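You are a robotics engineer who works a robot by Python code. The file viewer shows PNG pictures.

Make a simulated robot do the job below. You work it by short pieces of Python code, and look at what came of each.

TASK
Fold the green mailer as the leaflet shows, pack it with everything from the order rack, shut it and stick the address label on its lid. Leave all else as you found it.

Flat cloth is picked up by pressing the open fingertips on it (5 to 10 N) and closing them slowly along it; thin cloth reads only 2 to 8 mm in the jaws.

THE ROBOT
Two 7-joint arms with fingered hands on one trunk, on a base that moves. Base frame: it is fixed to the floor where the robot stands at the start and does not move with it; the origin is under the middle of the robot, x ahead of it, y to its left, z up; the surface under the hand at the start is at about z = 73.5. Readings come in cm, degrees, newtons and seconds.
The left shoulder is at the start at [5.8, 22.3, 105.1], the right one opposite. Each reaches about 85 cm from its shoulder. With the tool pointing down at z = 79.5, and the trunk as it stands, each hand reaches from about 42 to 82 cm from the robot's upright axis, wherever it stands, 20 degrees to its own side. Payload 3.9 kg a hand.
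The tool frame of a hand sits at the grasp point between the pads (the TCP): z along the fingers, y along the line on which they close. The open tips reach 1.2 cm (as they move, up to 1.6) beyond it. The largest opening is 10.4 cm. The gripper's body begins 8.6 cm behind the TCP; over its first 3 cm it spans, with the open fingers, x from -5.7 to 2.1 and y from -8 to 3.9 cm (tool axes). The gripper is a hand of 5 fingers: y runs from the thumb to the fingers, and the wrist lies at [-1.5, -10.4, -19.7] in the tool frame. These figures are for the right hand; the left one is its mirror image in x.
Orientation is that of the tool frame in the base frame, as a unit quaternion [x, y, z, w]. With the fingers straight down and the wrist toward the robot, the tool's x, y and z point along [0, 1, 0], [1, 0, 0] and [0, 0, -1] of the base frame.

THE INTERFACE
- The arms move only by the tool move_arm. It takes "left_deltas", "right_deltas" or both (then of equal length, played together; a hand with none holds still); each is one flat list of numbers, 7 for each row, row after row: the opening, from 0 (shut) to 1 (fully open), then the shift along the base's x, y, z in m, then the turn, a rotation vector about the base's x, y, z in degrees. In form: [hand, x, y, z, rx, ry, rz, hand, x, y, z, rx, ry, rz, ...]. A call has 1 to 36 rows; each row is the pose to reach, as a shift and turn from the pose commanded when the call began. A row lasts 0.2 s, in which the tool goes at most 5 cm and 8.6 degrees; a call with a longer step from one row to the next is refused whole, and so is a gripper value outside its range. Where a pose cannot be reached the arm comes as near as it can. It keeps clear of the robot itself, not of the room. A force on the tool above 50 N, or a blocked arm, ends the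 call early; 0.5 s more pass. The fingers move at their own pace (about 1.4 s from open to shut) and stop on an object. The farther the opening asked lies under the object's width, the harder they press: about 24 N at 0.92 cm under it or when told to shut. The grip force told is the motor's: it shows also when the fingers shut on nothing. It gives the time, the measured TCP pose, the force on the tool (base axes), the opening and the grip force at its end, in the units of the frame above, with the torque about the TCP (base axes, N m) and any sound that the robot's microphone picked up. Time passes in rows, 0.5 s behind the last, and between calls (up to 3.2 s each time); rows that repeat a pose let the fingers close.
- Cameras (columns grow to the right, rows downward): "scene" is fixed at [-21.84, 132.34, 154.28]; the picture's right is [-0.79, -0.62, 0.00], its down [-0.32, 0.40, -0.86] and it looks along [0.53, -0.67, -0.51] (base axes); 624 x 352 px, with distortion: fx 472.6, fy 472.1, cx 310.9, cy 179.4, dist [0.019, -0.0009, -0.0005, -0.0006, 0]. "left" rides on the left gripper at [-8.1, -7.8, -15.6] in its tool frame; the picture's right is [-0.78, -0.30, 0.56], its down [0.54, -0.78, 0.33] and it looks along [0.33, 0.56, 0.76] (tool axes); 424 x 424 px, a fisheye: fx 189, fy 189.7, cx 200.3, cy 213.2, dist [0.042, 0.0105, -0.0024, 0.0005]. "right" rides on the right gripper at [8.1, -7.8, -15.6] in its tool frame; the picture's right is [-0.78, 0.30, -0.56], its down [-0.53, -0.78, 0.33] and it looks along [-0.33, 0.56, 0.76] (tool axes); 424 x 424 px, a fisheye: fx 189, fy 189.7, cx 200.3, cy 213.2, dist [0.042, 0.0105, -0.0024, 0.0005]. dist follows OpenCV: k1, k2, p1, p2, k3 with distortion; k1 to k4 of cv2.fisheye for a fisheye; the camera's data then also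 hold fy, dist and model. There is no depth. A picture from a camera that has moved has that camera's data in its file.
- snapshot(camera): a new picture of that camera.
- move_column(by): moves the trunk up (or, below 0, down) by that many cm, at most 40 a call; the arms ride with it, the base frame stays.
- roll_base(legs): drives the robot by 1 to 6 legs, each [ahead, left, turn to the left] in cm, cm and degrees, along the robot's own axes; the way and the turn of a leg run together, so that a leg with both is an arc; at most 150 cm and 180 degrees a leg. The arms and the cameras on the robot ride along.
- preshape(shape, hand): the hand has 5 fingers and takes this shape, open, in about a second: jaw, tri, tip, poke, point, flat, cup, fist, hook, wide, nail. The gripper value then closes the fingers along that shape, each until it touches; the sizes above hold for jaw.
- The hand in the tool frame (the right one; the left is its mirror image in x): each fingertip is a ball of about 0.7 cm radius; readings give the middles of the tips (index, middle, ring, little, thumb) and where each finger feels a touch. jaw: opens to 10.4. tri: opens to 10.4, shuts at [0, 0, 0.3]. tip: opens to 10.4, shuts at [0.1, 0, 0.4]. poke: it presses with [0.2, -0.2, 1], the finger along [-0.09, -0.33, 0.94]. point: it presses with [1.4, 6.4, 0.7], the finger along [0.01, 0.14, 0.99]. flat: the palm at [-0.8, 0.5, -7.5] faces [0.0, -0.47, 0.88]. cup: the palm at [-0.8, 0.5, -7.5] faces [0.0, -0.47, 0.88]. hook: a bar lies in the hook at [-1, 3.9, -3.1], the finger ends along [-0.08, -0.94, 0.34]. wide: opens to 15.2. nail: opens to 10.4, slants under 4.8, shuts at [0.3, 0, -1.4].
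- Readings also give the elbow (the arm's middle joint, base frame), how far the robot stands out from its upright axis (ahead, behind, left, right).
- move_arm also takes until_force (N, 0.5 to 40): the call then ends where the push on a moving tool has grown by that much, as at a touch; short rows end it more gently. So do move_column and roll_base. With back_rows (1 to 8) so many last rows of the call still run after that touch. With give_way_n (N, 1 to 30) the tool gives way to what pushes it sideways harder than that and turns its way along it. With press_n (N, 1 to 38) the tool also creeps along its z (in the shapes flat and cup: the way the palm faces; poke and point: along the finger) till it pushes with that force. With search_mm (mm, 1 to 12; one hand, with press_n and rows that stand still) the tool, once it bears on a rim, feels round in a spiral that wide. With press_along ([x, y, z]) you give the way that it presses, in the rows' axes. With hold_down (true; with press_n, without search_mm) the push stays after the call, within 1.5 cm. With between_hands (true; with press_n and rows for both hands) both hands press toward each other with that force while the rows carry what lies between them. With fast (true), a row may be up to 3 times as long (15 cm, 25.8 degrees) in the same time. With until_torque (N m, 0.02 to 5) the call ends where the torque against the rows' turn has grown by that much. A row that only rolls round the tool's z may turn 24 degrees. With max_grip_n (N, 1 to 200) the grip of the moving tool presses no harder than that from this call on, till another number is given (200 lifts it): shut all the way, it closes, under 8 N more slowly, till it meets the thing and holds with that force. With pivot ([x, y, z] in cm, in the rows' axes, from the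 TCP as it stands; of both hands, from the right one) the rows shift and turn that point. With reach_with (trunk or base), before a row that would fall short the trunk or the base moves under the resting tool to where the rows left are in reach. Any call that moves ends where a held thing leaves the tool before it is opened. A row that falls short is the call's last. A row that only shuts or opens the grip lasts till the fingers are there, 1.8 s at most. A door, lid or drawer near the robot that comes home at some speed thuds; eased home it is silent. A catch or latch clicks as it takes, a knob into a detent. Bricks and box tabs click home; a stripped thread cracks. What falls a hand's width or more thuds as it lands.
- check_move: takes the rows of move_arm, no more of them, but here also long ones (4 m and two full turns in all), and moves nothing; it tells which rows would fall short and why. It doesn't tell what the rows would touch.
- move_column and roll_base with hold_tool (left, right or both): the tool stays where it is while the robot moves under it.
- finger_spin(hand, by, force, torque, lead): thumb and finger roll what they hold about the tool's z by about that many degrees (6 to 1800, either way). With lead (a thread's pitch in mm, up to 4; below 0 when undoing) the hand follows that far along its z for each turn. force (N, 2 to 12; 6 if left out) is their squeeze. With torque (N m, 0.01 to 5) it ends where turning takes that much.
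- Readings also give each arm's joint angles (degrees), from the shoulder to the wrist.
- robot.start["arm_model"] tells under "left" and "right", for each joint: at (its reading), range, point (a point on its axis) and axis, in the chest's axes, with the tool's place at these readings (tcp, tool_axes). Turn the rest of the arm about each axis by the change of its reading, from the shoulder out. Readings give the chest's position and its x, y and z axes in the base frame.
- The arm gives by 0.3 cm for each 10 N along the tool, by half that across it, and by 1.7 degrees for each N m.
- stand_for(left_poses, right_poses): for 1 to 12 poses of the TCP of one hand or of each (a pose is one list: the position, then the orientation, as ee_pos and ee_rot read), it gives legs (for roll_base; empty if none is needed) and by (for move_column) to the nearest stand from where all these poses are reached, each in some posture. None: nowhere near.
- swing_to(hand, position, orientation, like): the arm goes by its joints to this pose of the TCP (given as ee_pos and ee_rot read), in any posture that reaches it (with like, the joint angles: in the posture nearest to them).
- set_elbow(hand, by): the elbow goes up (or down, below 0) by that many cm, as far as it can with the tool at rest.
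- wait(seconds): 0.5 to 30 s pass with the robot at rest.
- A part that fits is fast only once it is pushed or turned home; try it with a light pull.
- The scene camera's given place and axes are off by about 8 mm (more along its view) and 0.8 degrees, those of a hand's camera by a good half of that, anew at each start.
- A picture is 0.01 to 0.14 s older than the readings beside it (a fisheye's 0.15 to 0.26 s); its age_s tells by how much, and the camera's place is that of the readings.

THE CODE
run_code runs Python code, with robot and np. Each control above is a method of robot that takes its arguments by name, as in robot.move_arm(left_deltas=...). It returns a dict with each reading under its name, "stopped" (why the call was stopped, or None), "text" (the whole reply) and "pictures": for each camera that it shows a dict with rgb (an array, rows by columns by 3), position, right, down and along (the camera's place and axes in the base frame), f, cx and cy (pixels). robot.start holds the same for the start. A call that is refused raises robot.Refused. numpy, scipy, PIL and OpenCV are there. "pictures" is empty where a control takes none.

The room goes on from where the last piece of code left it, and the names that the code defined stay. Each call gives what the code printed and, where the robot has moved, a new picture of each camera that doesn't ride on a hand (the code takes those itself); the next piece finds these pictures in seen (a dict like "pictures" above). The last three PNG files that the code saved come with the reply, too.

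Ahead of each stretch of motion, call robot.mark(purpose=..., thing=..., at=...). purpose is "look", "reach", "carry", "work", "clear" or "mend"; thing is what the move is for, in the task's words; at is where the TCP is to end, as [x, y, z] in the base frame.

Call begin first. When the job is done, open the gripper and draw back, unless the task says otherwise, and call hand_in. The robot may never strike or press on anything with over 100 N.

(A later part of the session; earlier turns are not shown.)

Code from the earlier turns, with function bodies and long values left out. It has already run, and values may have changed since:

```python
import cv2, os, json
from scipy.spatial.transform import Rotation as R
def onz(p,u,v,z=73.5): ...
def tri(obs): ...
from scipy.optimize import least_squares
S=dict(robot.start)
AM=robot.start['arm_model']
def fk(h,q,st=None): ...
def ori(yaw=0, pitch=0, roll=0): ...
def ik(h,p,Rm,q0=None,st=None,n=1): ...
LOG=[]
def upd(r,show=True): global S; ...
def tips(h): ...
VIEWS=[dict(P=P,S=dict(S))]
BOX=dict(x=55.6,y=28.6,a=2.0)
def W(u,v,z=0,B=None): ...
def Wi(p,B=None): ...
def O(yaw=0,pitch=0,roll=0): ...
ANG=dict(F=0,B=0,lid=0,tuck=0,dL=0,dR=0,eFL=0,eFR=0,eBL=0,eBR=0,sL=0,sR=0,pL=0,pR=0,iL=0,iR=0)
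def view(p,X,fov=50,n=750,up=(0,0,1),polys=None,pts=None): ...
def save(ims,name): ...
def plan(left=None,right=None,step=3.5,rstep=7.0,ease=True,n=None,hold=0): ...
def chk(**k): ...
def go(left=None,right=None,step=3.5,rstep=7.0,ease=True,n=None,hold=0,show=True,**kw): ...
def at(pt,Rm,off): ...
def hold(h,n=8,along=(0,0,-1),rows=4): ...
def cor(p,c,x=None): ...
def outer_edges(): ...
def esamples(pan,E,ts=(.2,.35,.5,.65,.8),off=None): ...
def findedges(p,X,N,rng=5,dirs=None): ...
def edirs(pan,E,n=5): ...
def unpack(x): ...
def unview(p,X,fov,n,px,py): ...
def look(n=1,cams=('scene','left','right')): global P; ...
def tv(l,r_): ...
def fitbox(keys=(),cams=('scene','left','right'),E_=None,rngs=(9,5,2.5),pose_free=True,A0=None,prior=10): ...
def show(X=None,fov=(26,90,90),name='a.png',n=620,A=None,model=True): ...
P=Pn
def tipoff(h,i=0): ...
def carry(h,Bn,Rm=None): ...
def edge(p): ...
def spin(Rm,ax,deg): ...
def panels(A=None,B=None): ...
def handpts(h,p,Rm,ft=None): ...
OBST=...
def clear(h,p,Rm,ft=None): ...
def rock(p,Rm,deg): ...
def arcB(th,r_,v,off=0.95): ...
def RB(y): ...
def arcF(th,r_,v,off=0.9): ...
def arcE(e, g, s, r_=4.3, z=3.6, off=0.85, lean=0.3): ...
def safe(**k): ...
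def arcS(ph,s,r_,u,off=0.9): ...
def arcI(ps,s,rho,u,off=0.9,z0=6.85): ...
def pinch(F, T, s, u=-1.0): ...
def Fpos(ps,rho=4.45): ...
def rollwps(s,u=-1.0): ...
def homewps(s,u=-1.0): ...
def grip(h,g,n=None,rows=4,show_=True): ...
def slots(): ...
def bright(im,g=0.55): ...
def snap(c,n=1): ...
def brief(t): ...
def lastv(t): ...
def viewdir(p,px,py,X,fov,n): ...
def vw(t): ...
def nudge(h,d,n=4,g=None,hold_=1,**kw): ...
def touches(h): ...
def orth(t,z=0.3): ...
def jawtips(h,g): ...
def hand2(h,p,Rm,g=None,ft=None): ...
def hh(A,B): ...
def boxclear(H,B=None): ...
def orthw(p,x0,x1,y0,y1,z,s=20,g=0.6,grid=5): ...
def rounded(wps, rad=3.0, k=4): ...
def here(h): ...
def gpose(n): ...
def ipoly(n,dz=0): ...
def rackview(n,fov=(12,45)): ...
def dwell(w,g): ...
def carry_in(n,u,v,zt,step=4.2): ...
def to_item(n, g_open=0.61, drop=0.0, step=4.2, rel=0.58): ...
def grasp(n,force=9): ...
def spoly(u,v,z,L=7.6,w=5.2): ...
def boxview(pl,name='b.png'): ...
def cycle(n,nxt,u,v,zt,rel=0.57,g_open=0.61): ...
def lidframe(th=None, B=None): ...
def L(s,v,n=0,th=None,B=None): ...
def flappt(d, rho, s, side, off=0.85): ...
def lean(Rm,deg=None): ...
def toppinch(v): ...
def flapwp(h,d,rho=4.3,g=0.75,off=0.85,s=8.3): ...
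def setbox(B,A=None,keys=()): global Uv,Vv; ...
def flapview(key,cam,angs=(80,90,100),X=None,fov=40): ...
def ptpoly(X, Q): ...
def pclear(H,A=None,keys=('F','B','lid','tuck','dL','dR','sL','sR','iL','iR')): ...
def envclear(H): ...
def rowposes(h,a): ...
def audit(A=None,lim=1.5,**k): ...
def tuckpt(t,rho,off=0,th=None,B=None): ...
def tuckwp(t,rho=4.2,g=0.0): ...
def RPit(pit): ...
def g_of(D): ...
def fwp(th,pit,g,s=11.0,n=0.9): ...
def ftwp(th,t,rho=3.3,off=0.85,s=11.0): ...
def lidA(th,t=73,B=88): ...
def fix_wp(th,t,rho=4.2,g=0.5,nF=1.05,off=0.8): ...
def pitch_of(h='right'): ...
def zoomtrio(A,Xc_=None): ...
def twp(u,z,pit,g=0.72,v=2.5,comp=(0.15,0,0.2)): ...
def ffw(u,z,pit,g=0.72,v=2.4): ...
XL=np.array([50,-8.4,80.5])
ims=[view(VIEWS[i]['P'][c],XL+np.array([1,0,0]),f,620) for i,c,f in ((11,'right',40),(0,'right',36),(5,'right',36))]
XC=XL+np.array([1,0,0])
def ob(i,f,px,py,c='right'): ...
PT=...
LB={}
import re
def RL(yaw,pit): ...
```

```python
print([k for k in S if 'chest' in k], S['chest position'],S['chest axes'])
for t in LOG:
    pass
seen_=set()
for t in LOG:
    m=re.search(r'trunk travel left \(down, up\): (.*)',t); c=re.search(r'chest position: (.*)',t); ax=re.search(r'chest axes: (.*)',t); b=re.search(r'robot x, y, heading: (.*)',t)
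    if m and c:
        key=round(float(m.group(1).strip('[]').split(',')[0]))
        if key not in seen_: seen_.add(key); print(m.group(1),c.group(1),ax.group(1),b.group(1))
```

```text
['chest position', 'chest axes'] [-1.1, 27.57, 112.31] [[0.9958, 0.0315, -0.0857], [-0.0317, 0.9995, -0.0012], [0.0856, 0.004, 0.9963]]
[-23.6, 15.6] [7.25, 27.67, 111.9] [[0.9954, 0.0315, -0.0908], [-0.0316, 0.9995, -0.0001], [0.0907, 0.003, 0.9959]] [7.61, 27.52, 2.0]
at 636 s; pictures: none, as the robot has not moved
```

```python
print({k:v for k,v in robot.start.items() if 'chest' in k or 'trunk' in k})
def stv(dz=0,dx=0,dy=0): return {'chest position':list(np.array(S['chest position'])+[dx,dy,dz]),'chest axes':S['chest axes']}
def ikm(h,p,Rm,st,q0):
    lo,hi=np.array(AM[h]['range']).T; mid=(lo+hi)/2; half=(hi-lo)/2
    def res(q):
        a,b,_=fk(h,q,st)
        return np.r_[a-p,R.from_matrix(b@Rm.T).as_rotvec()*30,0.1*((q-mid)/half)**4]
    rr=least_squares(res,np.clip(q0,lo+2,hi-2),bounds=(lo+1,hi-1))
    q=rr.x; return q,float(np.linalg.norm(rr.fun[:6])),float(np.min(np.minimum(q-lo,hi-q))),fk(h,q,st)[2][3]
TILT=lambda a:R.from_rotvec([0,np.radians(a),0]).as_matrix()
for dz in (0,-10,-20):
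    st=stv(dz); print('dz',dz)
    for yaw in (2,20):
        for nm,p,Rm in (('disp',np.array([46.6,-8.2,81.3]),ori(yaw,88)),('lid',np.array([44.6,27.2,83]),TILT(15)@ori(yaw,88))):
            for q0 in (S['right_joint angles'],[20,10,0,100,0,-40,0]):
                q,e,m,el=ikm('right',p,Rm,st,np.array(q0,float)); print('  ',yaw,nm,q.round(0),round(e,2),round(m),el.round(0))
    for pit in (0,19):
        q,e,m,el=ikm('left',np.array([53.9,27.2,81.3]),O(-90,pit),st,np.array(S['left_joint angles'])); print('   left',pit,q.round(0),round(e,2),round(m),el.round(0))
```

```text
{'trunk travel left (down, up)': [-17.5, 21.6], 'chest position': [2.07, 0.06, 105.66], 'chest axes': [[0.9857, -0.0002, -0.1685], [0.0, 1.0, -0.0009], [0.1685, 0.0009, 0.9857]]}
dz 0
   2 disp [  15.   57.  -62.   85. -104.  -84.  157.] 0.0 15 [  9. -21.  93.]
   2 disp [-9. 28. -2. 85. 27. 55.  1.] 0.0 51 [ -1. -10.  83.]
   2 lid [ 14.  17. -64. 101. -96. -66. 100.] 0.0 40 [10. -2. 81.]
   2 lid [  9.  14. -56. 101.  78.  59. -79.] 0.0 37 [ 7. -1. 80.]
   20 disp [  59.   58. -127.   78.  -90. -104.  171.] 0.93 1 [ 19. -21. 100.]
   20 disp [-5. 29.  4. 76.  5. 62. 31.] 0.0 52 [  1. -11.  84.]
   20 lid [ 22.  29. -71. 104. -94. -59. 119.] 0.0 40 [13. -9. 84.]
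   20 lid [  8.  22. -53. 104.  73.  44. -58.] 0.0 40 [ 7. -6. 81.]
   left 0 [ 82.  16. -88.  63. -71.  58. 126.] 0.0 39 [ 33.  58. 105.]
   left 19 [ 74.  21. -81.  63. -55.  53. 107.] 0.0 44 [ 31.  61. 101.]
dz -10
   2 disp [  7.  69. -47. 105. -98. -76. 149.] 0.0 23 [  6. -25.  89.]
   2 disp [-14.  26.   9. 105.  26.  36.   3.] 0.0 39 [ -4. -10.  74.]
   2 lid [ 16.  15. -59. 118. -85. -61.  79.] 0.0 26 [11. -2. 71.]
   2 lid [ 16.  15. -59. 118. -85. -61.  79.] 0.0 26 [11. -2. 71.]
   20 disp [  46.   76.  -93.   97. -103.  -84.  171.] 0.0 1 [ 11. -26.  94.]
   20 disp [-9. 26. 17. 97. -7. 45. 46.] 0.0 47 [ -1. -10.  73.]
   20 lid [ 14.  25. -53. 121. -81. -43.  96.] 0.0 23 [10. -7. 72.]
   20 lid [  9.  22. -48. 121.  97.  37. -86.] 0.0 23 [ 8. -5. 71.]
   left 0 [ 96.  17. -95.  67. -60.  61. 130.] 0.0 40 [ 34.  59. 103.]
   left 19 [ 88.  25. -87.  70. -47.  53. 115.] 0.0 48 [32. 63. 98.]
dz -20
   2 disp [-14.  75. -15. 121. -89. -65. 143.] 0.0 23 [  3. -26.  83.]
   2 disp [-11.  24.  19. 121.  21.  16.  10.] 0.0 23 [-2. -9. 63.]
   2 lid [ 25.  11. -58. 129. -68. -65.  58.] 0.0 15 [16.  1. 62.]
   2 lid [ 25.  11. -58. 129. -68. -65.  58.] 0.0 15 [16.  1. 62.]
   20 disp [ 33.  88. -68. 111. -99. -71. 171.] 0.0 1 [  7. -27.  90.]
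   20 disp [ -7.  27.  25. 111. -20.  31.  65.] 0.0 33 [ -0. -11.  64.]
   20 lid [ 24.  23. -52. 134. -55. -49.  70.] 0.0 10 [15. -6. 63.]
   20 lid [ 24.  23. -52. 134. -55. -49.  70.] 0.0 10 [15. -6. 63.]
   left 0 [108.  16. -97.  64. -50.  67. 131.] 0.0 39 [33. 58. 99.]
   left 19 [101.  25. -92.  70. -39.  57. 120.] 0.0 48 [32. 63. 95.]
at 636 s; pictures: none, as the robot has not moved
```

```python
setbox(dict(BOX,x=49.35,y=28.97,a=0.2))
ANG.update(B=88,lid=93,tuck=90,dL=92,dR=92)
save([view(P[c],W(-2,0,6),f,620,polys=panels()) for c,f in zip(('scene','left','right'),(14,60,85))],'a.png')
wl=rounded([here('left'),(W(0.5,13.0,13),O(-90,28),0.3),(W(4.3,8.0,15.5),O(-90,2),0.3)],[3])
audit(left=wl,step=3,rstep=6,lim=2.5)
```

```text
rows 8 every row is in reach left fingertips at the last pose, as now bent (base frame): [[53.0, 34.8, 88.7], [54.7, 34.8, 88.7], [56.3, 34.7, 89.1], [57.9, 34.6, 90.3
  5 {'hands': (3.8, 'id1', 'ip0.66')}
  6 {'hands': (3.8, 'id1', 'ip0.66')}
  7 {'hands': (3.9, 'id1', 'ip0.66')}
at 636 s; pictures: scene, a.png
```

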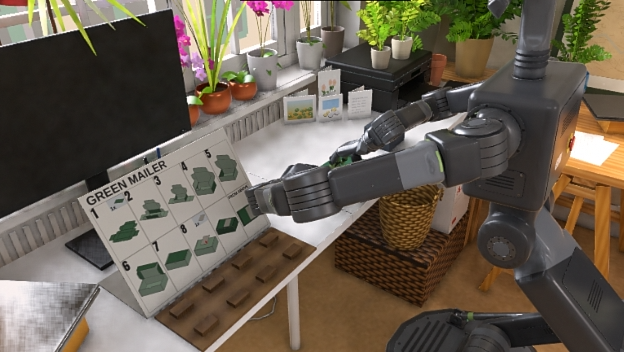

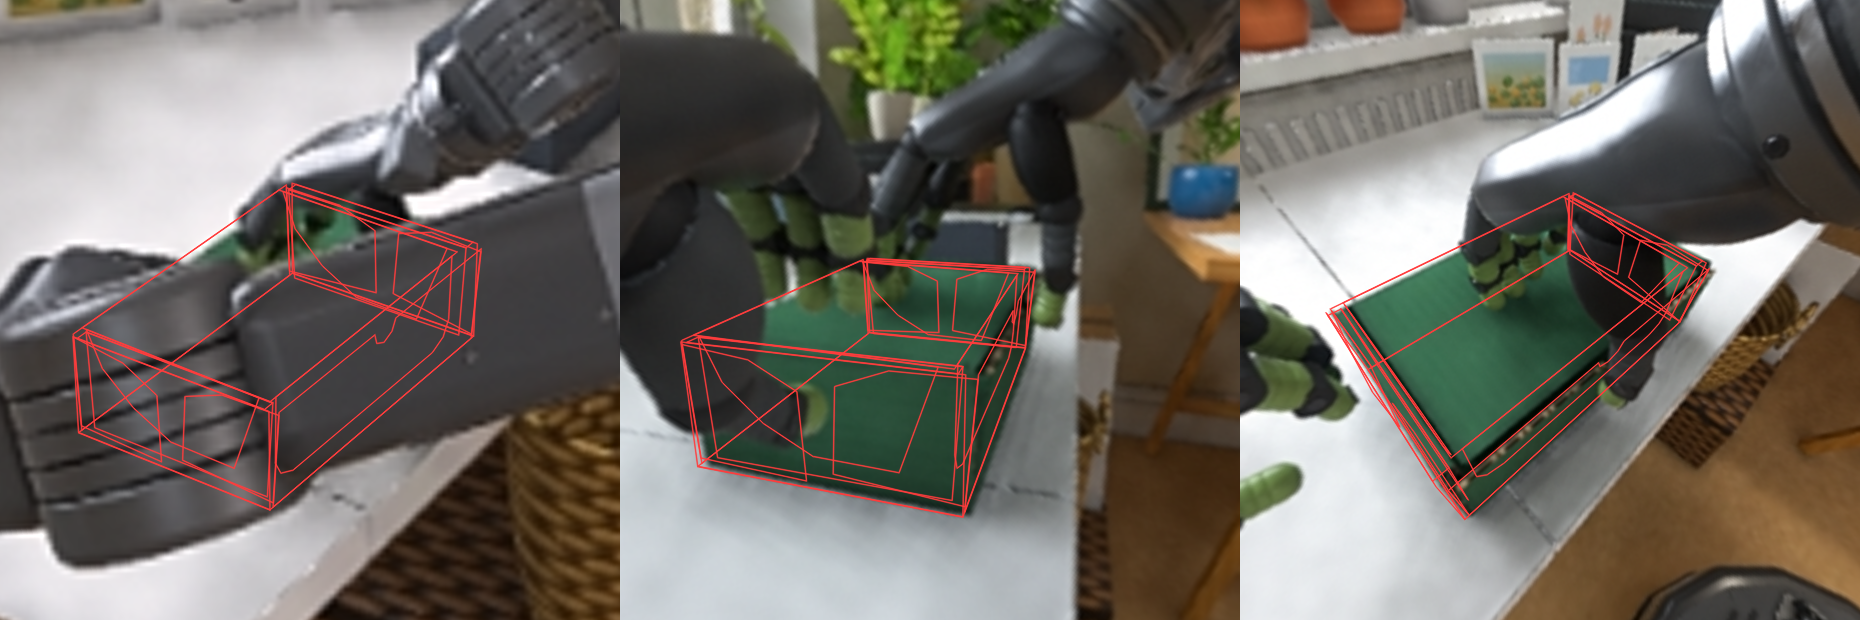

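```python
setbox(dict(BOX,x=49.18))
r=robot.wait(seconds=6); upd(r,False)
wl=rounded([here('left'),(W(0.5,13.5,13),O(-90,28),0.3),(W(4.3,9.0,15.5),O(-90,2),0.3)],[3])
aa=plan(left=wl,step=3,rstep=6); nr=len(aa['left_deltas'])//7
ups=[0]*(nr-4)+[0.15,0.5,0.85,1.0]
aa['right_deltas']=[float(x) for f in ups for x in (0.72,0,0,0.021*f,0,0,0)]
print(robot.check_move(**aa)['text'][:40])
robot.mark(purpose='clear',thing='lid of the green mailer',at=[float(x) for x in here('right')[0]+np.array([0,0,1.8])])
r=robot.move_arm(**aa); upd(r); LOG.append(r['text'])
look(3)
print(np.array([Wi(t) for t in tips('right')]).round(2))
save([view(P[c],W(-1,0,6),f,620) for c,f in zip(('scene','left','right'),(14,85,85))],'a.png')
save([bright(view(P['right'],W(-3,6,6),50,800))],'b.png')
```

```text
every row is in reach
left fingertips at
t 644.6 stopped: None
  left [53.54 38.2  89.1 ] F [0.0, -0.4, 0.7] w 3.26 g 0.0 jaw q [113, 26, -129, 74, -22, 50, 102]
  right [44.57 31.13 82.59] F [-0.6, -0.4, 0.2] w 7.44 g 0.0 jaw q [67, 16, -80, 110, 25, -98, 83]
  extra {"left joints allow a turn about the tool's z of": [80.0, -40.0], "right joints allow a turn about the tool's z of": [90.0, -170.0]}
[[-0.07  2.93  9.05]
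 [-0.03  1.24  8.92]
 [-0.05 -0.4   9.3 ]
 [-0.27 -1.91 10.71]
 [-9.12  1.93  8.56]]
at 645 s; pictures: scene, a.png, b.png
```

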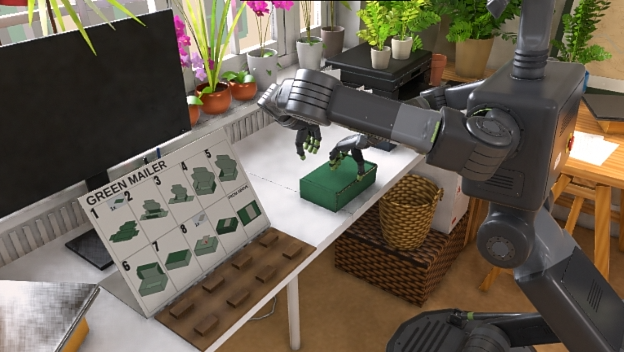

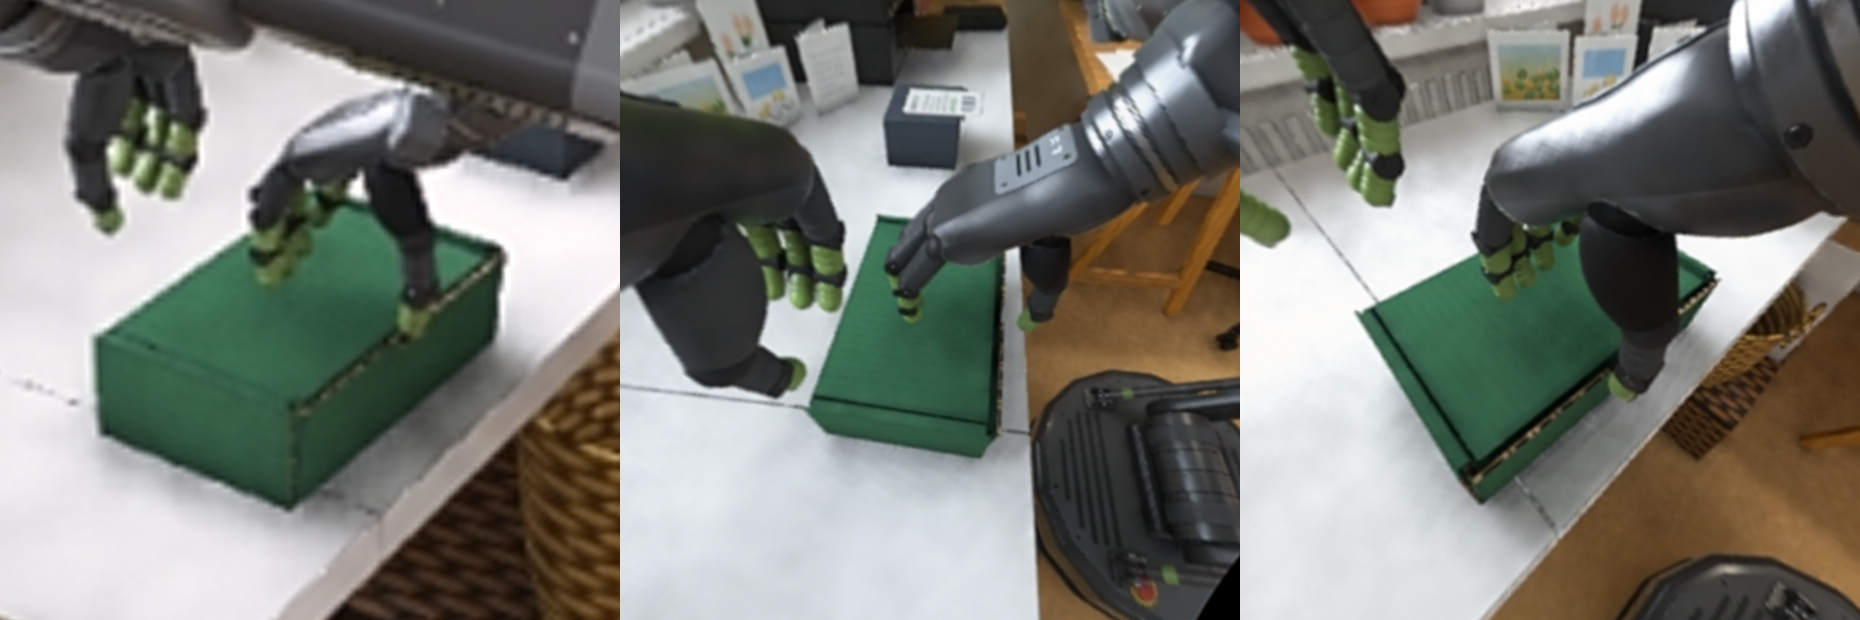

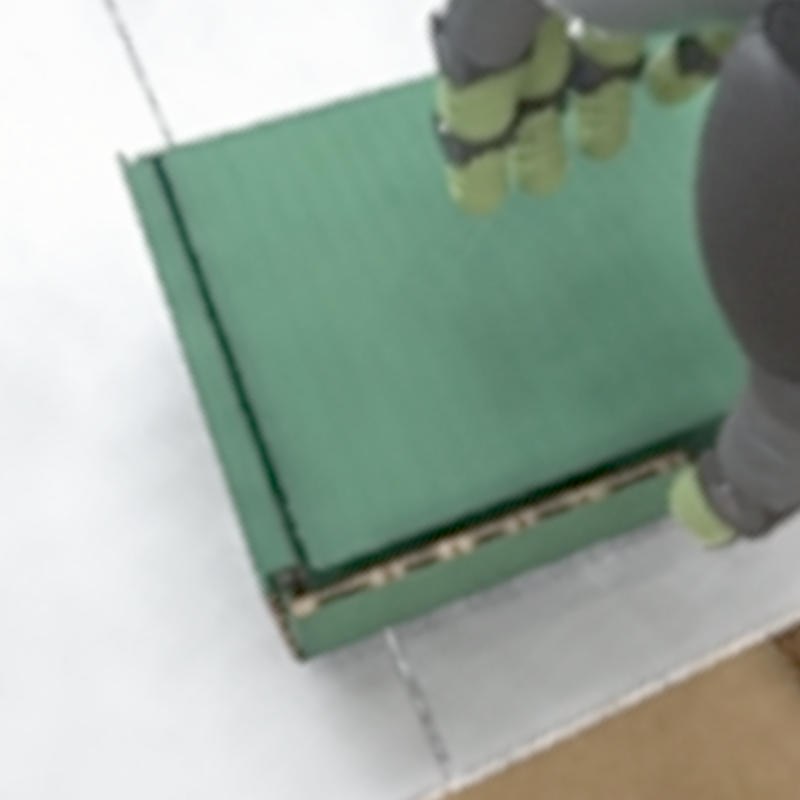

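```python
ps=cor(snap('scene',12),'scene')
im=ps['rgb'][170:275,178:278]
from PIL import Image
big=cv2.resize(np.asarray(im).astype(np.uint8),None,fx=9,fy=9,interpolation=cv2.INTER_CUBIC)
Image.fromarray(big).save('a.png')
Rp=ori(2,86); pp=np.array([39.5,-8.2,82.0])
qg,e,m,el=ikm('right',pp,Rp,stv(),np.array([-9,28,-2,85,27,55,1.])); print(qg.round(0),e,m,el.round(0))
def simswing(qa,qb,n=12):
    for i in range(n+1):
        q=qa+(qb-qa)*i/n; p,Rm,pts=fk('right',q); H=hand2('right',p,Rm,0.72)
        o={**envclear(H)}; pc=pclear(H,None); kmin=min(pc,key=lambda k:pc[k][0])
        print(i,p.round(1),'wrist',pts[5].round(0),'el',pts[3].round(0),{k:v for k,v in o.items() if v[0]<6},pc[kmin],hh(hand2('left',*here('left')),H)[0])
simswing(np.array(S['right_joint angles'],float),qg)
```

```text
[-23.  20.  10.  97.  16.  52.   9.] 3.119419569973856e-05 42.563113449966394 [-9. -7. 84.]
0 [44.5 31.  82.8] wrist [ 33.  29. 102.] el [32. -1. 97.] {} (1.7, 'md1') 3.8
1 [44.3 35.  82.3] wrist [ 34.  28. 101.] el [30. -1. 94.] {} (0.9, 'md1') 2.9
2 [44.9 37.7 82.7] wrist [ 35.  26. 100.] el [28. -1. 91.] {} (1.1, 'rd1') 2.0
3 [46.3 38.8 83.6] wrist [37. 24. 98.] el [25. -2. 88.] {} (1.6, 'td1') 0.6
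4 [48.2 38.1 84.4] wrist [37. 22. 95.] el [22. -2. 86.] {} (2.1, 'td1') -0.8
5 [50.3 35.7 84.9] wrist [38. 19. 92.] el [18. -3. 84.] {} (2.0, 'td1') -1.0
6 [52.2 31.5 84.8] wrist [38. 15. 89.] el [15. -3. 82.] {} (1.4, 'td1') 2.7
7 [53.4 26.  84.2] wrist [36. 11. 86.] el [11. -4. 81.] {} (0.3, 'td1') 7.9
8 [53.4 19.4 83.2] wrist [35.  7. 82.] el [ 7. -5. 81.] {'table': (4.9, 'wrist')} (-0.8, 'td0.66') 14.4
9 [52.1 12.2 82.2] wrist [32.  3. 79.] el [ 3. -5. 81.] {'dispenser': (5.3, 'lp0'), 'table': (3.6, 'cuff')} (3.8, 'td1') 21.5
10 [49.2  4.9 81.4] wrist [28. -1. 76.] el [-1. -6. 81.] {'dispenser': (3.2, 'ld1'), 'label': (2.1, 'lp0'), 'table': (3.0, 'td1')} (11.2, 'td1') 28.7
11 [44.9 -2.  81.3] wrist [24. -6. 74.] el [-5. -6. 82.] {'dispenser': (3.5, 'td1'), 'label': (3.1, 'ld1'), 'table': (2.2, 'tp1')} (18.6, 'td1') 35.7
12 [39.5 -8.2 82. ] wrist [ 19. -10.  73.] el [-9. -7. 84.] {'label': (5.8, 'td1'), 'table': (3.0, 'td0.66')} (25.5, 'cam') 42.2
at 645 s; pictures: a.png
```

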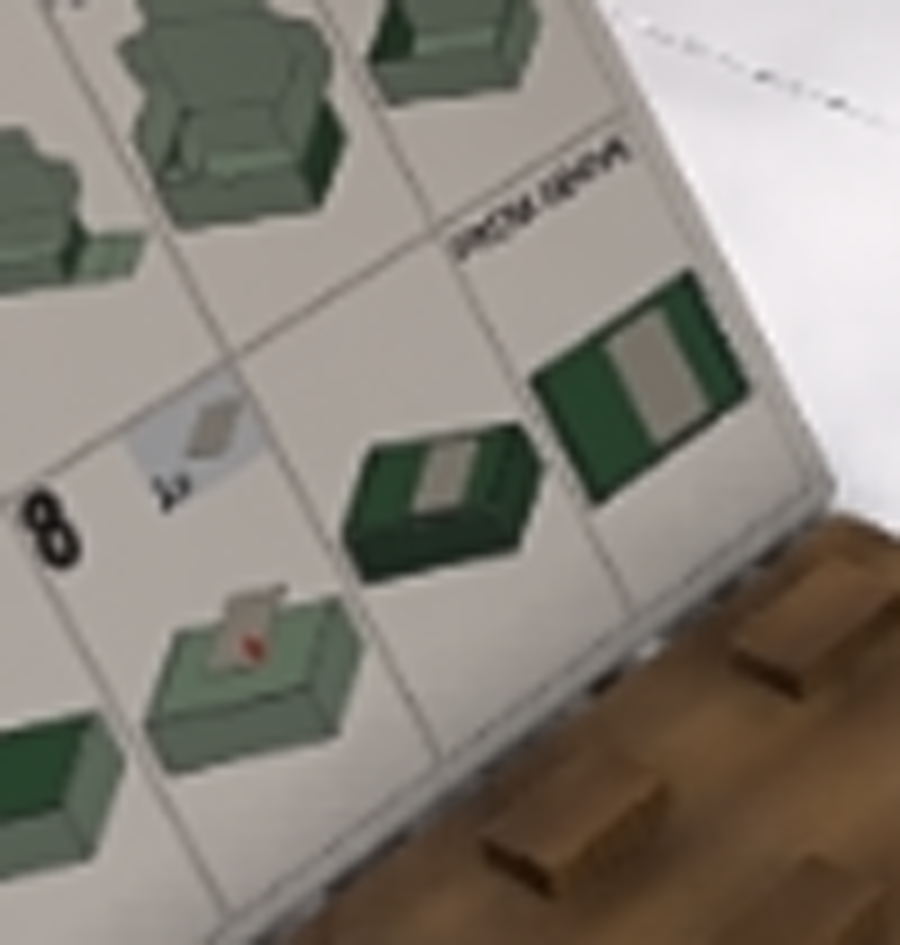

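```python
qnow=np.array(S['right_joint angles'],float)
def simswing(qa,qb,n=10,g=0.4,verbose=True):
    mn=99; L_=0; last=None
    for i in range(n+1):
        q=qa+(qb-qa)*i/n; p,Rm,pts=fk('right',q); H=hand2('right',p,Rm,g)
        o={**envclear(H)}; pc=pclear(H,None); kmin=min(pc,key=lambda k:pc[k][0]); c=min(min(v[0] for v in o.values()),pc[kmin][0]); mn=min(mn,c)
        if last is not None: L_+=np.linalg.norm(p-last)
        last=p
        if verbose: print(i,p.round(1),'wrist',pts[5].round(0),'el',pts[3].round(0),{k:v for k,v in o.items() if v[0]<6},pc[kmin])
    return mn,L_
OBST['table']=([38.8,-100,70.5],[95,150,73.55])
for pp in ([39.5,-8.2,83.0],[38,-8.2,85.0]):
  qg,e,m,el=ikm('right',np.array(pp),ori(2,84),stv(),np.array([-9,28,-2,85,27,55,1.]))
  for V_,pit in (((40,20,89),15),((38,15,89),25),((38,10,89),35),((36,20,90),25),((40,5,90),40)):
    qv,e=ik('right',np.array(V_,float),ori(2,pit)); print(pp,V_,pit,qv.round(0),round(e,2),simswing(qv,qg,verbose=False))
```

```text
[39.5, -8.2, 83.0] (40, 20, 89) 15 [  68.   36.  -80.  140.   17. -105.   86.] 0.0 (3.0, np.float64(59.99571838595746))
[39.5, -8.2, 83.0] (38, 15, 89) 25 [  80.   42. -104.  141.    5.  -99.  100.] 4.16 (4.4, np.float64(68.2984401783177))
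[39.5, -8.2, 83.0] (38, 10, 89) 35 [  80.   54. -122.  141.  -24.  -92.  110.] 5.25 (2.6, np.float64(68.01187890631826))
[39.5, -8.2, 83.0] (36, 20, 90) 25 [  92.   23. -112.  141.   18. -112.  117.] 3.49 (5.2, np.float64(86.24058708703953))
[39.5, -8.2, 83.0] (40, 5, 90) 40 [  73.   73. -113.  141.  -34.  -72.  109.] 3.81 (0.8, np.float64(59.09917333895383))
[38, -8.2, 85.0] (40, 20, 89) 15 [  68.   36.  -80.  140.   17. -105.   86.] 0.0 (3.9, np.float64(61.24365796512909))
[38, -8.2, 85.0] (38, 15, 89) 25 [  80.   42. -104.  141.    5.  -99.  100.] 4.16 (5.7, np.float64(70.47065303455294))
[38, -8.2, 85.0] (38, 10, 89) 35 [  80.   54. -122.  141.  -24.  -92.  110.] 5.25 (2.8, np.float64(70.5037397485811))
[38, -8.2, 85.0] (36, 20, 90) 25 [  92.   23. -112.  141.   18. -112.  117.] 3.49 (6.3, np.float64(88.39796192169207))
[38, -8.2, 85.0] (40, 5, 90) 40 [  73.   73. -113.  141.  -34.  -72.  109.] 3.81 (2.4, np.float64(61.492554359979366))
at 645 s; pictures: none, as the robot has not moved
```

```python
res_=[]
pnow=here('right')[0]
pp=np.array([39.5,-8.2,83.0]); Rg=ori(2,84)
goals=[]
for q0 in ([-23,20,10,97,16,52,9],[-15,32,-15,97,40,55,-5],[-5,42,-35,97,55,65,-15]):
    q,e=ik('right',pp,Rg,q0=q0); goals.append(q); print(q.round(0),round(e,2))
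for vx in (42,45,48):
  for vy in (22,14,6):
    for vz in (88,92):
      for pit in (20,40,55):
        V_=np.array([vx,vy,vz],float); q=qnow
        for f in (0.5,1): q,e=ik('right',pnow+(V_-pnow)*f,ori(2,4+(pit-4)*f),q0=q)
        if e>0.05 or q[3]>135: continue
        for gi,qg in enumerate(goals):
            mn,L_=simswing(q,qg,n=8,verbose=False)
            if mn>2.8: res_.append((round(L_+np.linalg.norm(V_-pnow),1),mn,vx,vy,vz,pit,gi,q.round(0)))
res_.sort(key=lambda a:a[0])
for a_ in res_[:12]: print(a_)
```

```text
[-25.  21.  11. 101.  17.  47.   9.] 0.0
[-27.  37.  -2. 101.  42.  55. -10.] 0.0
[-21.  54. -23. 101.  62.  71. -23.] 0.0
(np.float64(65.0), 3.8, 48, 22, 88, 20, 0, array([ 69.,  33., -81., 125.,  12., -93.,  83.]))
(np.float64(65.7), 3.1, 48, 14, 92, 20, 1, array([ 71.,  49., -74., 133.,  21., -87.,  77.]))
(np.float64(66.2), 4.2, 45, 22, 88, 20, 0, array([ 68.,  33., -83., 130.,  10., -98.,  85.]))
(np.float64(67.0), 3.9, 48, 22, 92, 40, 0, array([ 70.,  34., -91., 130., -12., -97.,  89.]))
(np.float64(67.9), 3.4, 48, 22, 92, 20, 0, array([ 73.,  33., -77., 127.,  18., -96.,  81.]))
(np.float64(68.4), 3.6, 48, 14, 88, 20, 0, array([ 67.,  49., -78., 131.,  14., -83.,  80.]))
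(np.float64(69.4), 3.8, 45, 22, 92, 20, 0, array([  72.,   32.,  -78.,  132.,   17., -102.,   83.]))
(np.float64(69.5), 4.4, 48, 6, 92, 20, 1, array([ 69.,  66., -72., 134.,  25., -72.,  74.]))
(np.float64(70.1), 3.3, 48, 14, 92, 20, 0, array([ 71.,  49., -74., 133.,  21., -87.,  77.]))
(np.float64(73.8), 3.6, 48, 6, 88, 20, 0, array([ 65.,  65., -76., 132.,  17., -69.,  78.]))
(np.float64(74.8), 3.6, 48, 6, 92, 20, 0, array([ 69.,  66., -72., 134.,  25., -72.,  74.]))
at 645 s; pictures: none, as the robot has not moved
```

```python
V_=np.array([44.5,21,90.5]); 
q=qnow
for f in (0.5,1): q,e=ik('right',pnow+(V_-pnow)*f,ori(2,4+16*f),q0=q)
pp=np.array([39.0,-8.0,84.5]); Rg=ori(2,84)
qg,e=ik('right',pp,Rg,q0=[-22,22,8,99,18,50,7]); print(q.round(0),qg.round(0),e)
simswing(q,qg,n=12)
wr=rounded([here('right'),(pnow+np.array([0,-1.5,4.5]),ori(2,8),0.62),(V_,ori(2,20),0.4)],[2.5])
audit(right=wr,step=3,rstep=6,lim=2.0)
```

```text
[  70.   35.  -80.  133.   14. -100.   84.] [-27.  22.  11. 105.  20.  45.   7.] 0.00017045562152220162
0 [44.5 21.  90.5] wrist [ 28.  19. 105.] el [ 30. -11. 101.] {} (8.3, 'td1')
1 [44.4 25.2 89.5] wrist [ 29.  19. 105.] el [ 28. -10.  97.] {} (7.4, 'td1')
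2 [44.5 28.4 89.4] wrist [ 30.  18. 104.] el [ 26. -10.  94.] {} (7.2, 'td1')
3 [45.1 30.4 89.9] wrist [ 32.  17. 102.] el [ 24. -10.  91.] {} (7.5, 'td1')
4 [46.2 31.  90.5] wrist [ 33.  16. 100.] el [21. -9. 88.] {} (8.1, 'td1')
5 [47.5 30.1 91. ] wrist [34. 14. 98.] el [18. -9. 86.] {} (8.3, 'td1')
6 [48.9 27.6 91.1] wrist [34. 11. 95.] el [14. -9. 84.] {} (8.1, 'td1')
7 [50.1 23.6 90.6] wrist [34.  8. 91.] el [10. -9. 83.] {} (7.4, 'td1')
8 [50.5 18.4 89.5] wrist [32.  5. 88.] el [ 6. -9. 82.] {} (6.0, 'td1')
9 [49.7 12.3 88. ] wrist [30.  2. 84.] el [ 2. -8. 82.] {} (6.6, 'td1')
10 [47.7  5.5 86.4] wrist [27. -2. 81.] el [-2. -8. 83.] {} (11.7, 'td1')
11 [44.1 -1.4 85.1] wrist [23. -6. 78.] el [-6. -8. 84.] {'dispenser': (4.4, 'td1'), 'label': (2.8, 'td1')} (18.4, 'td1')
12 [39.  -8.  84.5] wrist [ 18. -10.  76.] el [-10.  -8.  85.] {'label': (5.7, 'td1')} (25.5, 'td1')
rows 6 every row is in reach right fingertips at the last pose, as now bent (base frame): [[48.8, 21.6, 91.8], [48.9, 20.0, 91.8], [48.8, 18.3, 92.1], [48.2, 16.9, 93.
  0 {'hands': (3.5, 'id0.33', 'ip0.66')}
  1 {'hands': (3.3, 'ip1', 'ip1')}
at 645 s; pictures: scene
```

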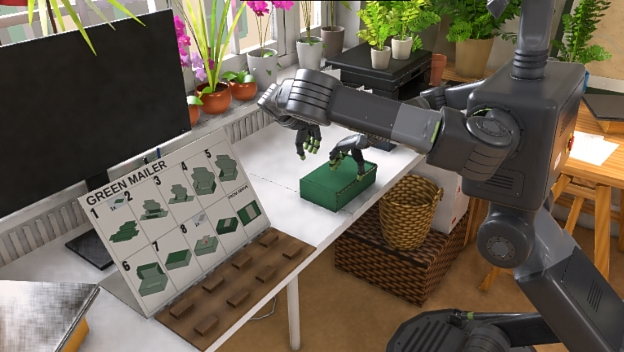

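```python
def chk(h,wps):
    p_,Rm_,_=here(h); rows=[]
    for p,Rm,g in wps: rows+=[g]+list((np.array(p)-p_)/100)+list(np.degrees(R.from_matrix(Rm@Rm_.T).as_rotvec()))
    return robot.check_move(**{h+'_deltas':[float(x) for x in rows]})['text']
seq=[(pnow+np.array([0,-1.5,4.5]),ori(2,8),0.62),((44,14,89),ori(2,35),0.45),((41.5,0,86),ori(2,68),0.35),((41,-8.2,82),ori(2,87),0.35),((46.6,-8.2,81.4),ori(2,87),0.35),((45,-8.2,85),ori(2,87),0),((44.5,10,87),ori(1,80),0),((44.6,27.2,83),ori(0,72),0),((39,27.2,83.5),ori(0,72),0.1)]
for k in (4,5,9): print(k,chk('right',seq[:k])); print()
```

```text
4 every row is in reach
right fingertips at the last pose, as now bent (base frame): [[41.5, -7.7, 86.6], [41.6, -9.3, 86.6], [41.3, -11.0, 86.6], [40.0, -12.5, 86.4], [41.0, -8.2, 77.6]]

5 every row is in reach
right fingertips at the last pose, as now bent (base frame): [[47.1, -7.7, 86.0], [47.2, -9.3, 86.0], [46.9, -11.0, 86.0], [45.6, -12.5, 85.8], [46.6, -8.2, 77.0]]

9 every row is in reach
right fingertips at the last pose, as now bent (base frame): [[40.6, 27.7, 87.8], [40.7, 26.1, 87.7], [40.3, 24.4, 87.9], [39.0, 23.0, 88.1], [37.9, 27.1, 79.2]]
at 645 s; pictures: scene
```

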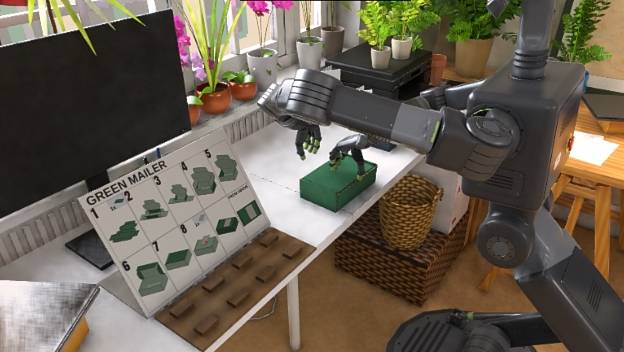

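```python
XB=np.array([40,0,55.])
save([view(P['scene'],XB,24,620),view(VIEWS[-4]['P']['right'],XB,60,620),view(P['right'],XB,60,620)],'a.png')
```

```text
at 645 s; pictures: a.png
```

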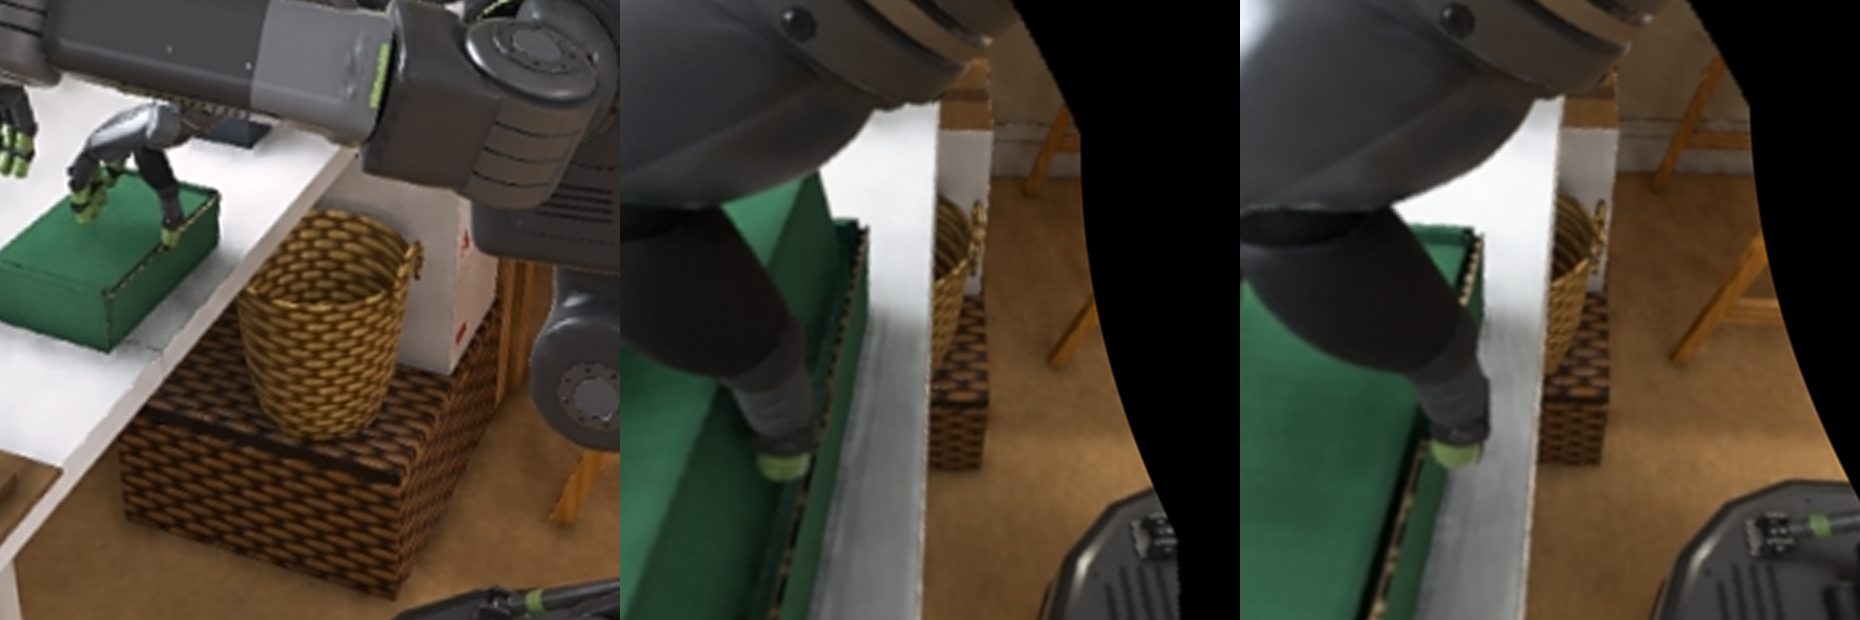

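```python
def ob2(p,Xc2,f,px,py,n=620):
    uv=np.ravel(unview(p,Xc2,f,n,px,py)); return (p,uv[0],uv[1])
print(tri([ob2(P['scene'],XB,24,415,242),ob2(P['right'],XB,60,1601-1240,201)]))
print(tri([ob2(P['scene'],XB,24,402,480),ob2(P['right'],XB,60,1608-1240,405)]))
OBST['label']=([45.4,-12.6,80],[58,-3.9,82.0]); OBST['dispenser']=([47.7,-14.5,73],[60.5,-1.8,81.8])
wr=rounded([here('right'),(pnow+np.array([0,-1.5,4.5]),ori(2,8),0.62),(np.array([43,13,89]),ori(2,36),0.45),(np.array([40.5,-1,86]),ori(2,68),0.35),(np.array([40.3,-8.2,82.0]),ori(2,87),0.35)],[2.5,6,4])
audit(right=wr,step=3.5,rstep=7,lim=2.5)
```

```text
(array([ 34.88, -21.49,  53.9 ]), [0.004239978059765974, 0.004239978059770585])
(array([30.94, -9.27, 23.32]), [0.5306803728392505, 0.5306803728392687])
rows 15 every row is in reach right fingertips at the last pose, as now bent (base frame): [[40.8, -7.7, 86.6], [40.9, -9.3, 86.6], [40.6, -11.0, 86.6], [39.3, -12.5, 8
  0 {'hands': (3.5, 'id0.33', 'ip0.66')}
  1 {'hands': (3.7, 'ip1', 'ip1')}
at 645 s; pictures: scene
```

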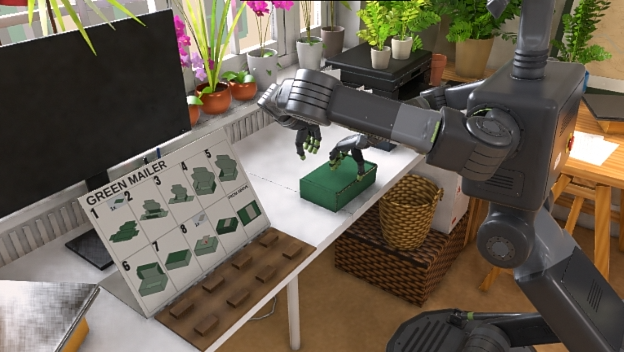

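```python
robot.mark(purpose='reach',thing='address label',at=[46.5,-8.2,81.4])
r=safe(right=wr,step=3.5,rstep=7)
print(r['right_elbow'],r['right_fingertips'])
look(4)
XN=np.array([47,-8.2,81.2])
save([view(P[c],XN,f,620) for c,f in zip(('scene','left','right'),(9,26,50))],'a.png')
save([view(P[c],W(0,0,6),f,620,polys=panels()) for c,f in zip(('scene','left'),(14,85))],'b.png')
```

```text
t 648.7 stopped: None
  left [53.54 37.94 89.13] F [0.2, 0.4, -0.5] w 3.26 g 0.0 jaw q [112, 26, -129, 73, -22, 50, 102]
  right [40.38 -8.31 81.9 ] F [0.7, -1.0, -0.3] w 3.72 g 0.0 jaw q [38, 66, -105, 95, -92, -105, 150]
  extra {"right joints allow a turn about the tool's z of": [30.0, -130.0]}
[12.55, -23.37, 98.71] [[0.62, 2.47, 0.4], [-1.11, 2.56, 0.33], [-2.75, 2.61, -0.01], [-4.23, 2.84, -1.12], [0.03, -2.6, 0.25]]
at 649 s; pictures: scene, a.png, b.png
```

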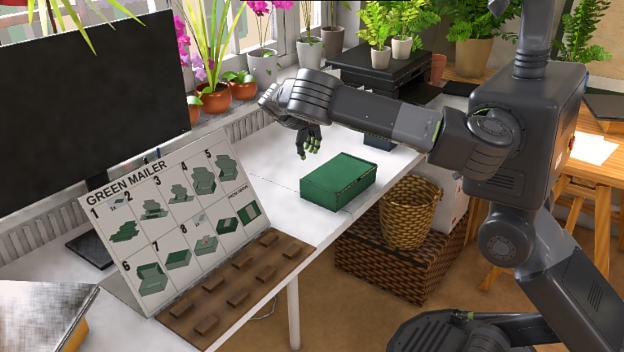

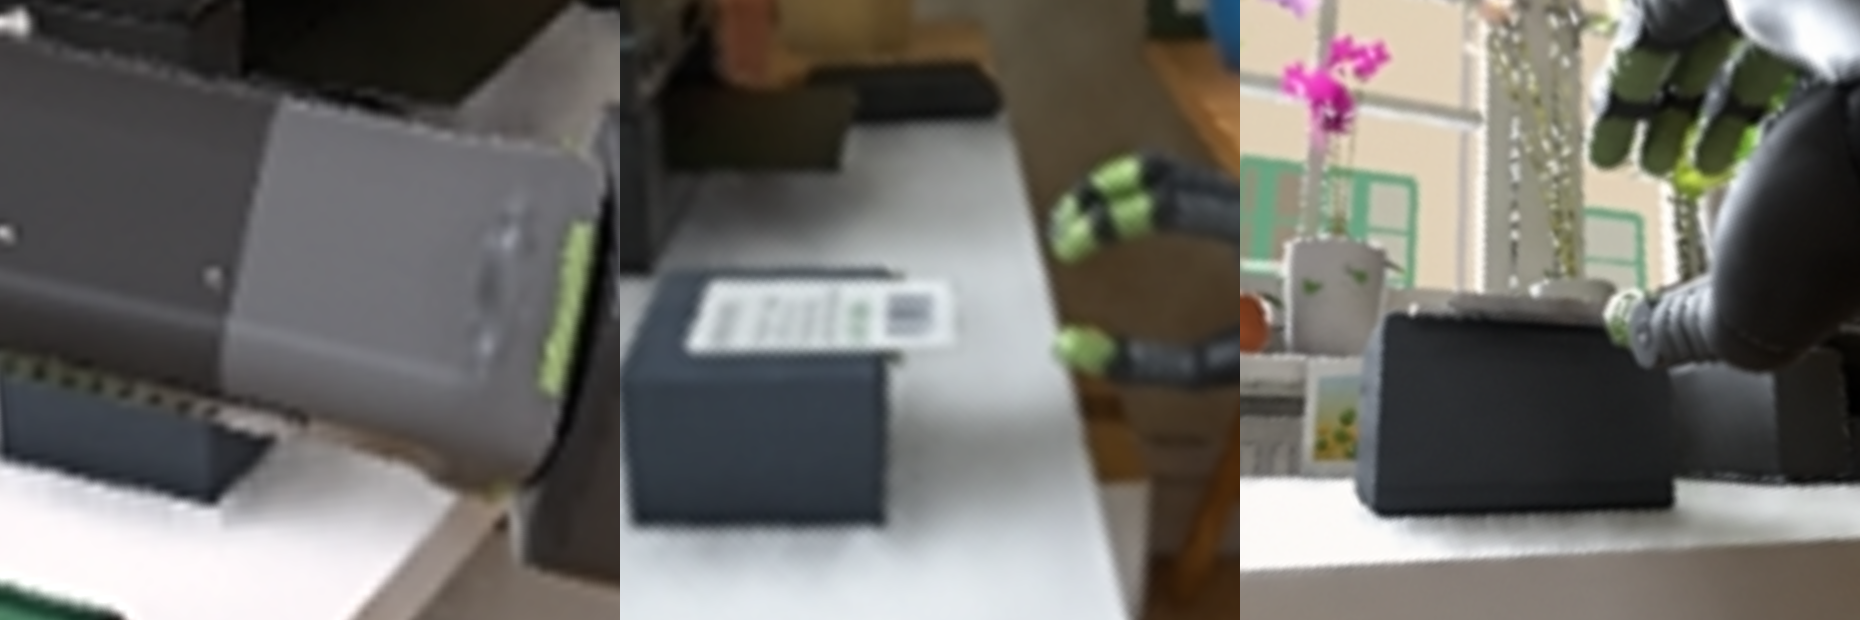

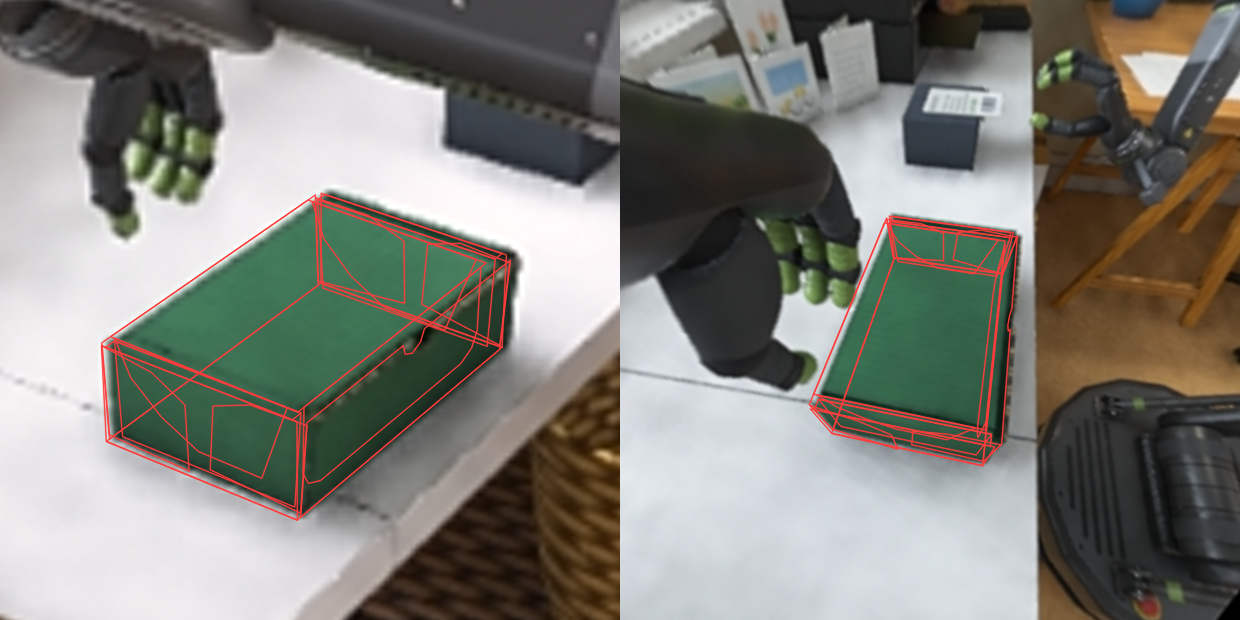

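```python
tp=np.array(tips('right')); print(tp.round(2))
XN=np.array([45,-8.2,81.2])
save([view(P['left'],XN,16,800,pts=list(tp)+[LB[k] for k in ('NL','NR','barL')]),bright(view(P['right'],XN,34,800,pts=list(tp)+[LB[k] for k in ('NL','NR','barL')]))],'a.png')
```

```text
[[ 40.89  -7.68  84.35]
 [ 40.88  -9.41  84.44]
 [ 40.6  -11.06  84.5 ]
 [ 39.56 -12.58  84.78]
 [ 40.49  -8.27  79.29]]
at 649 s; pictures: a.png
```

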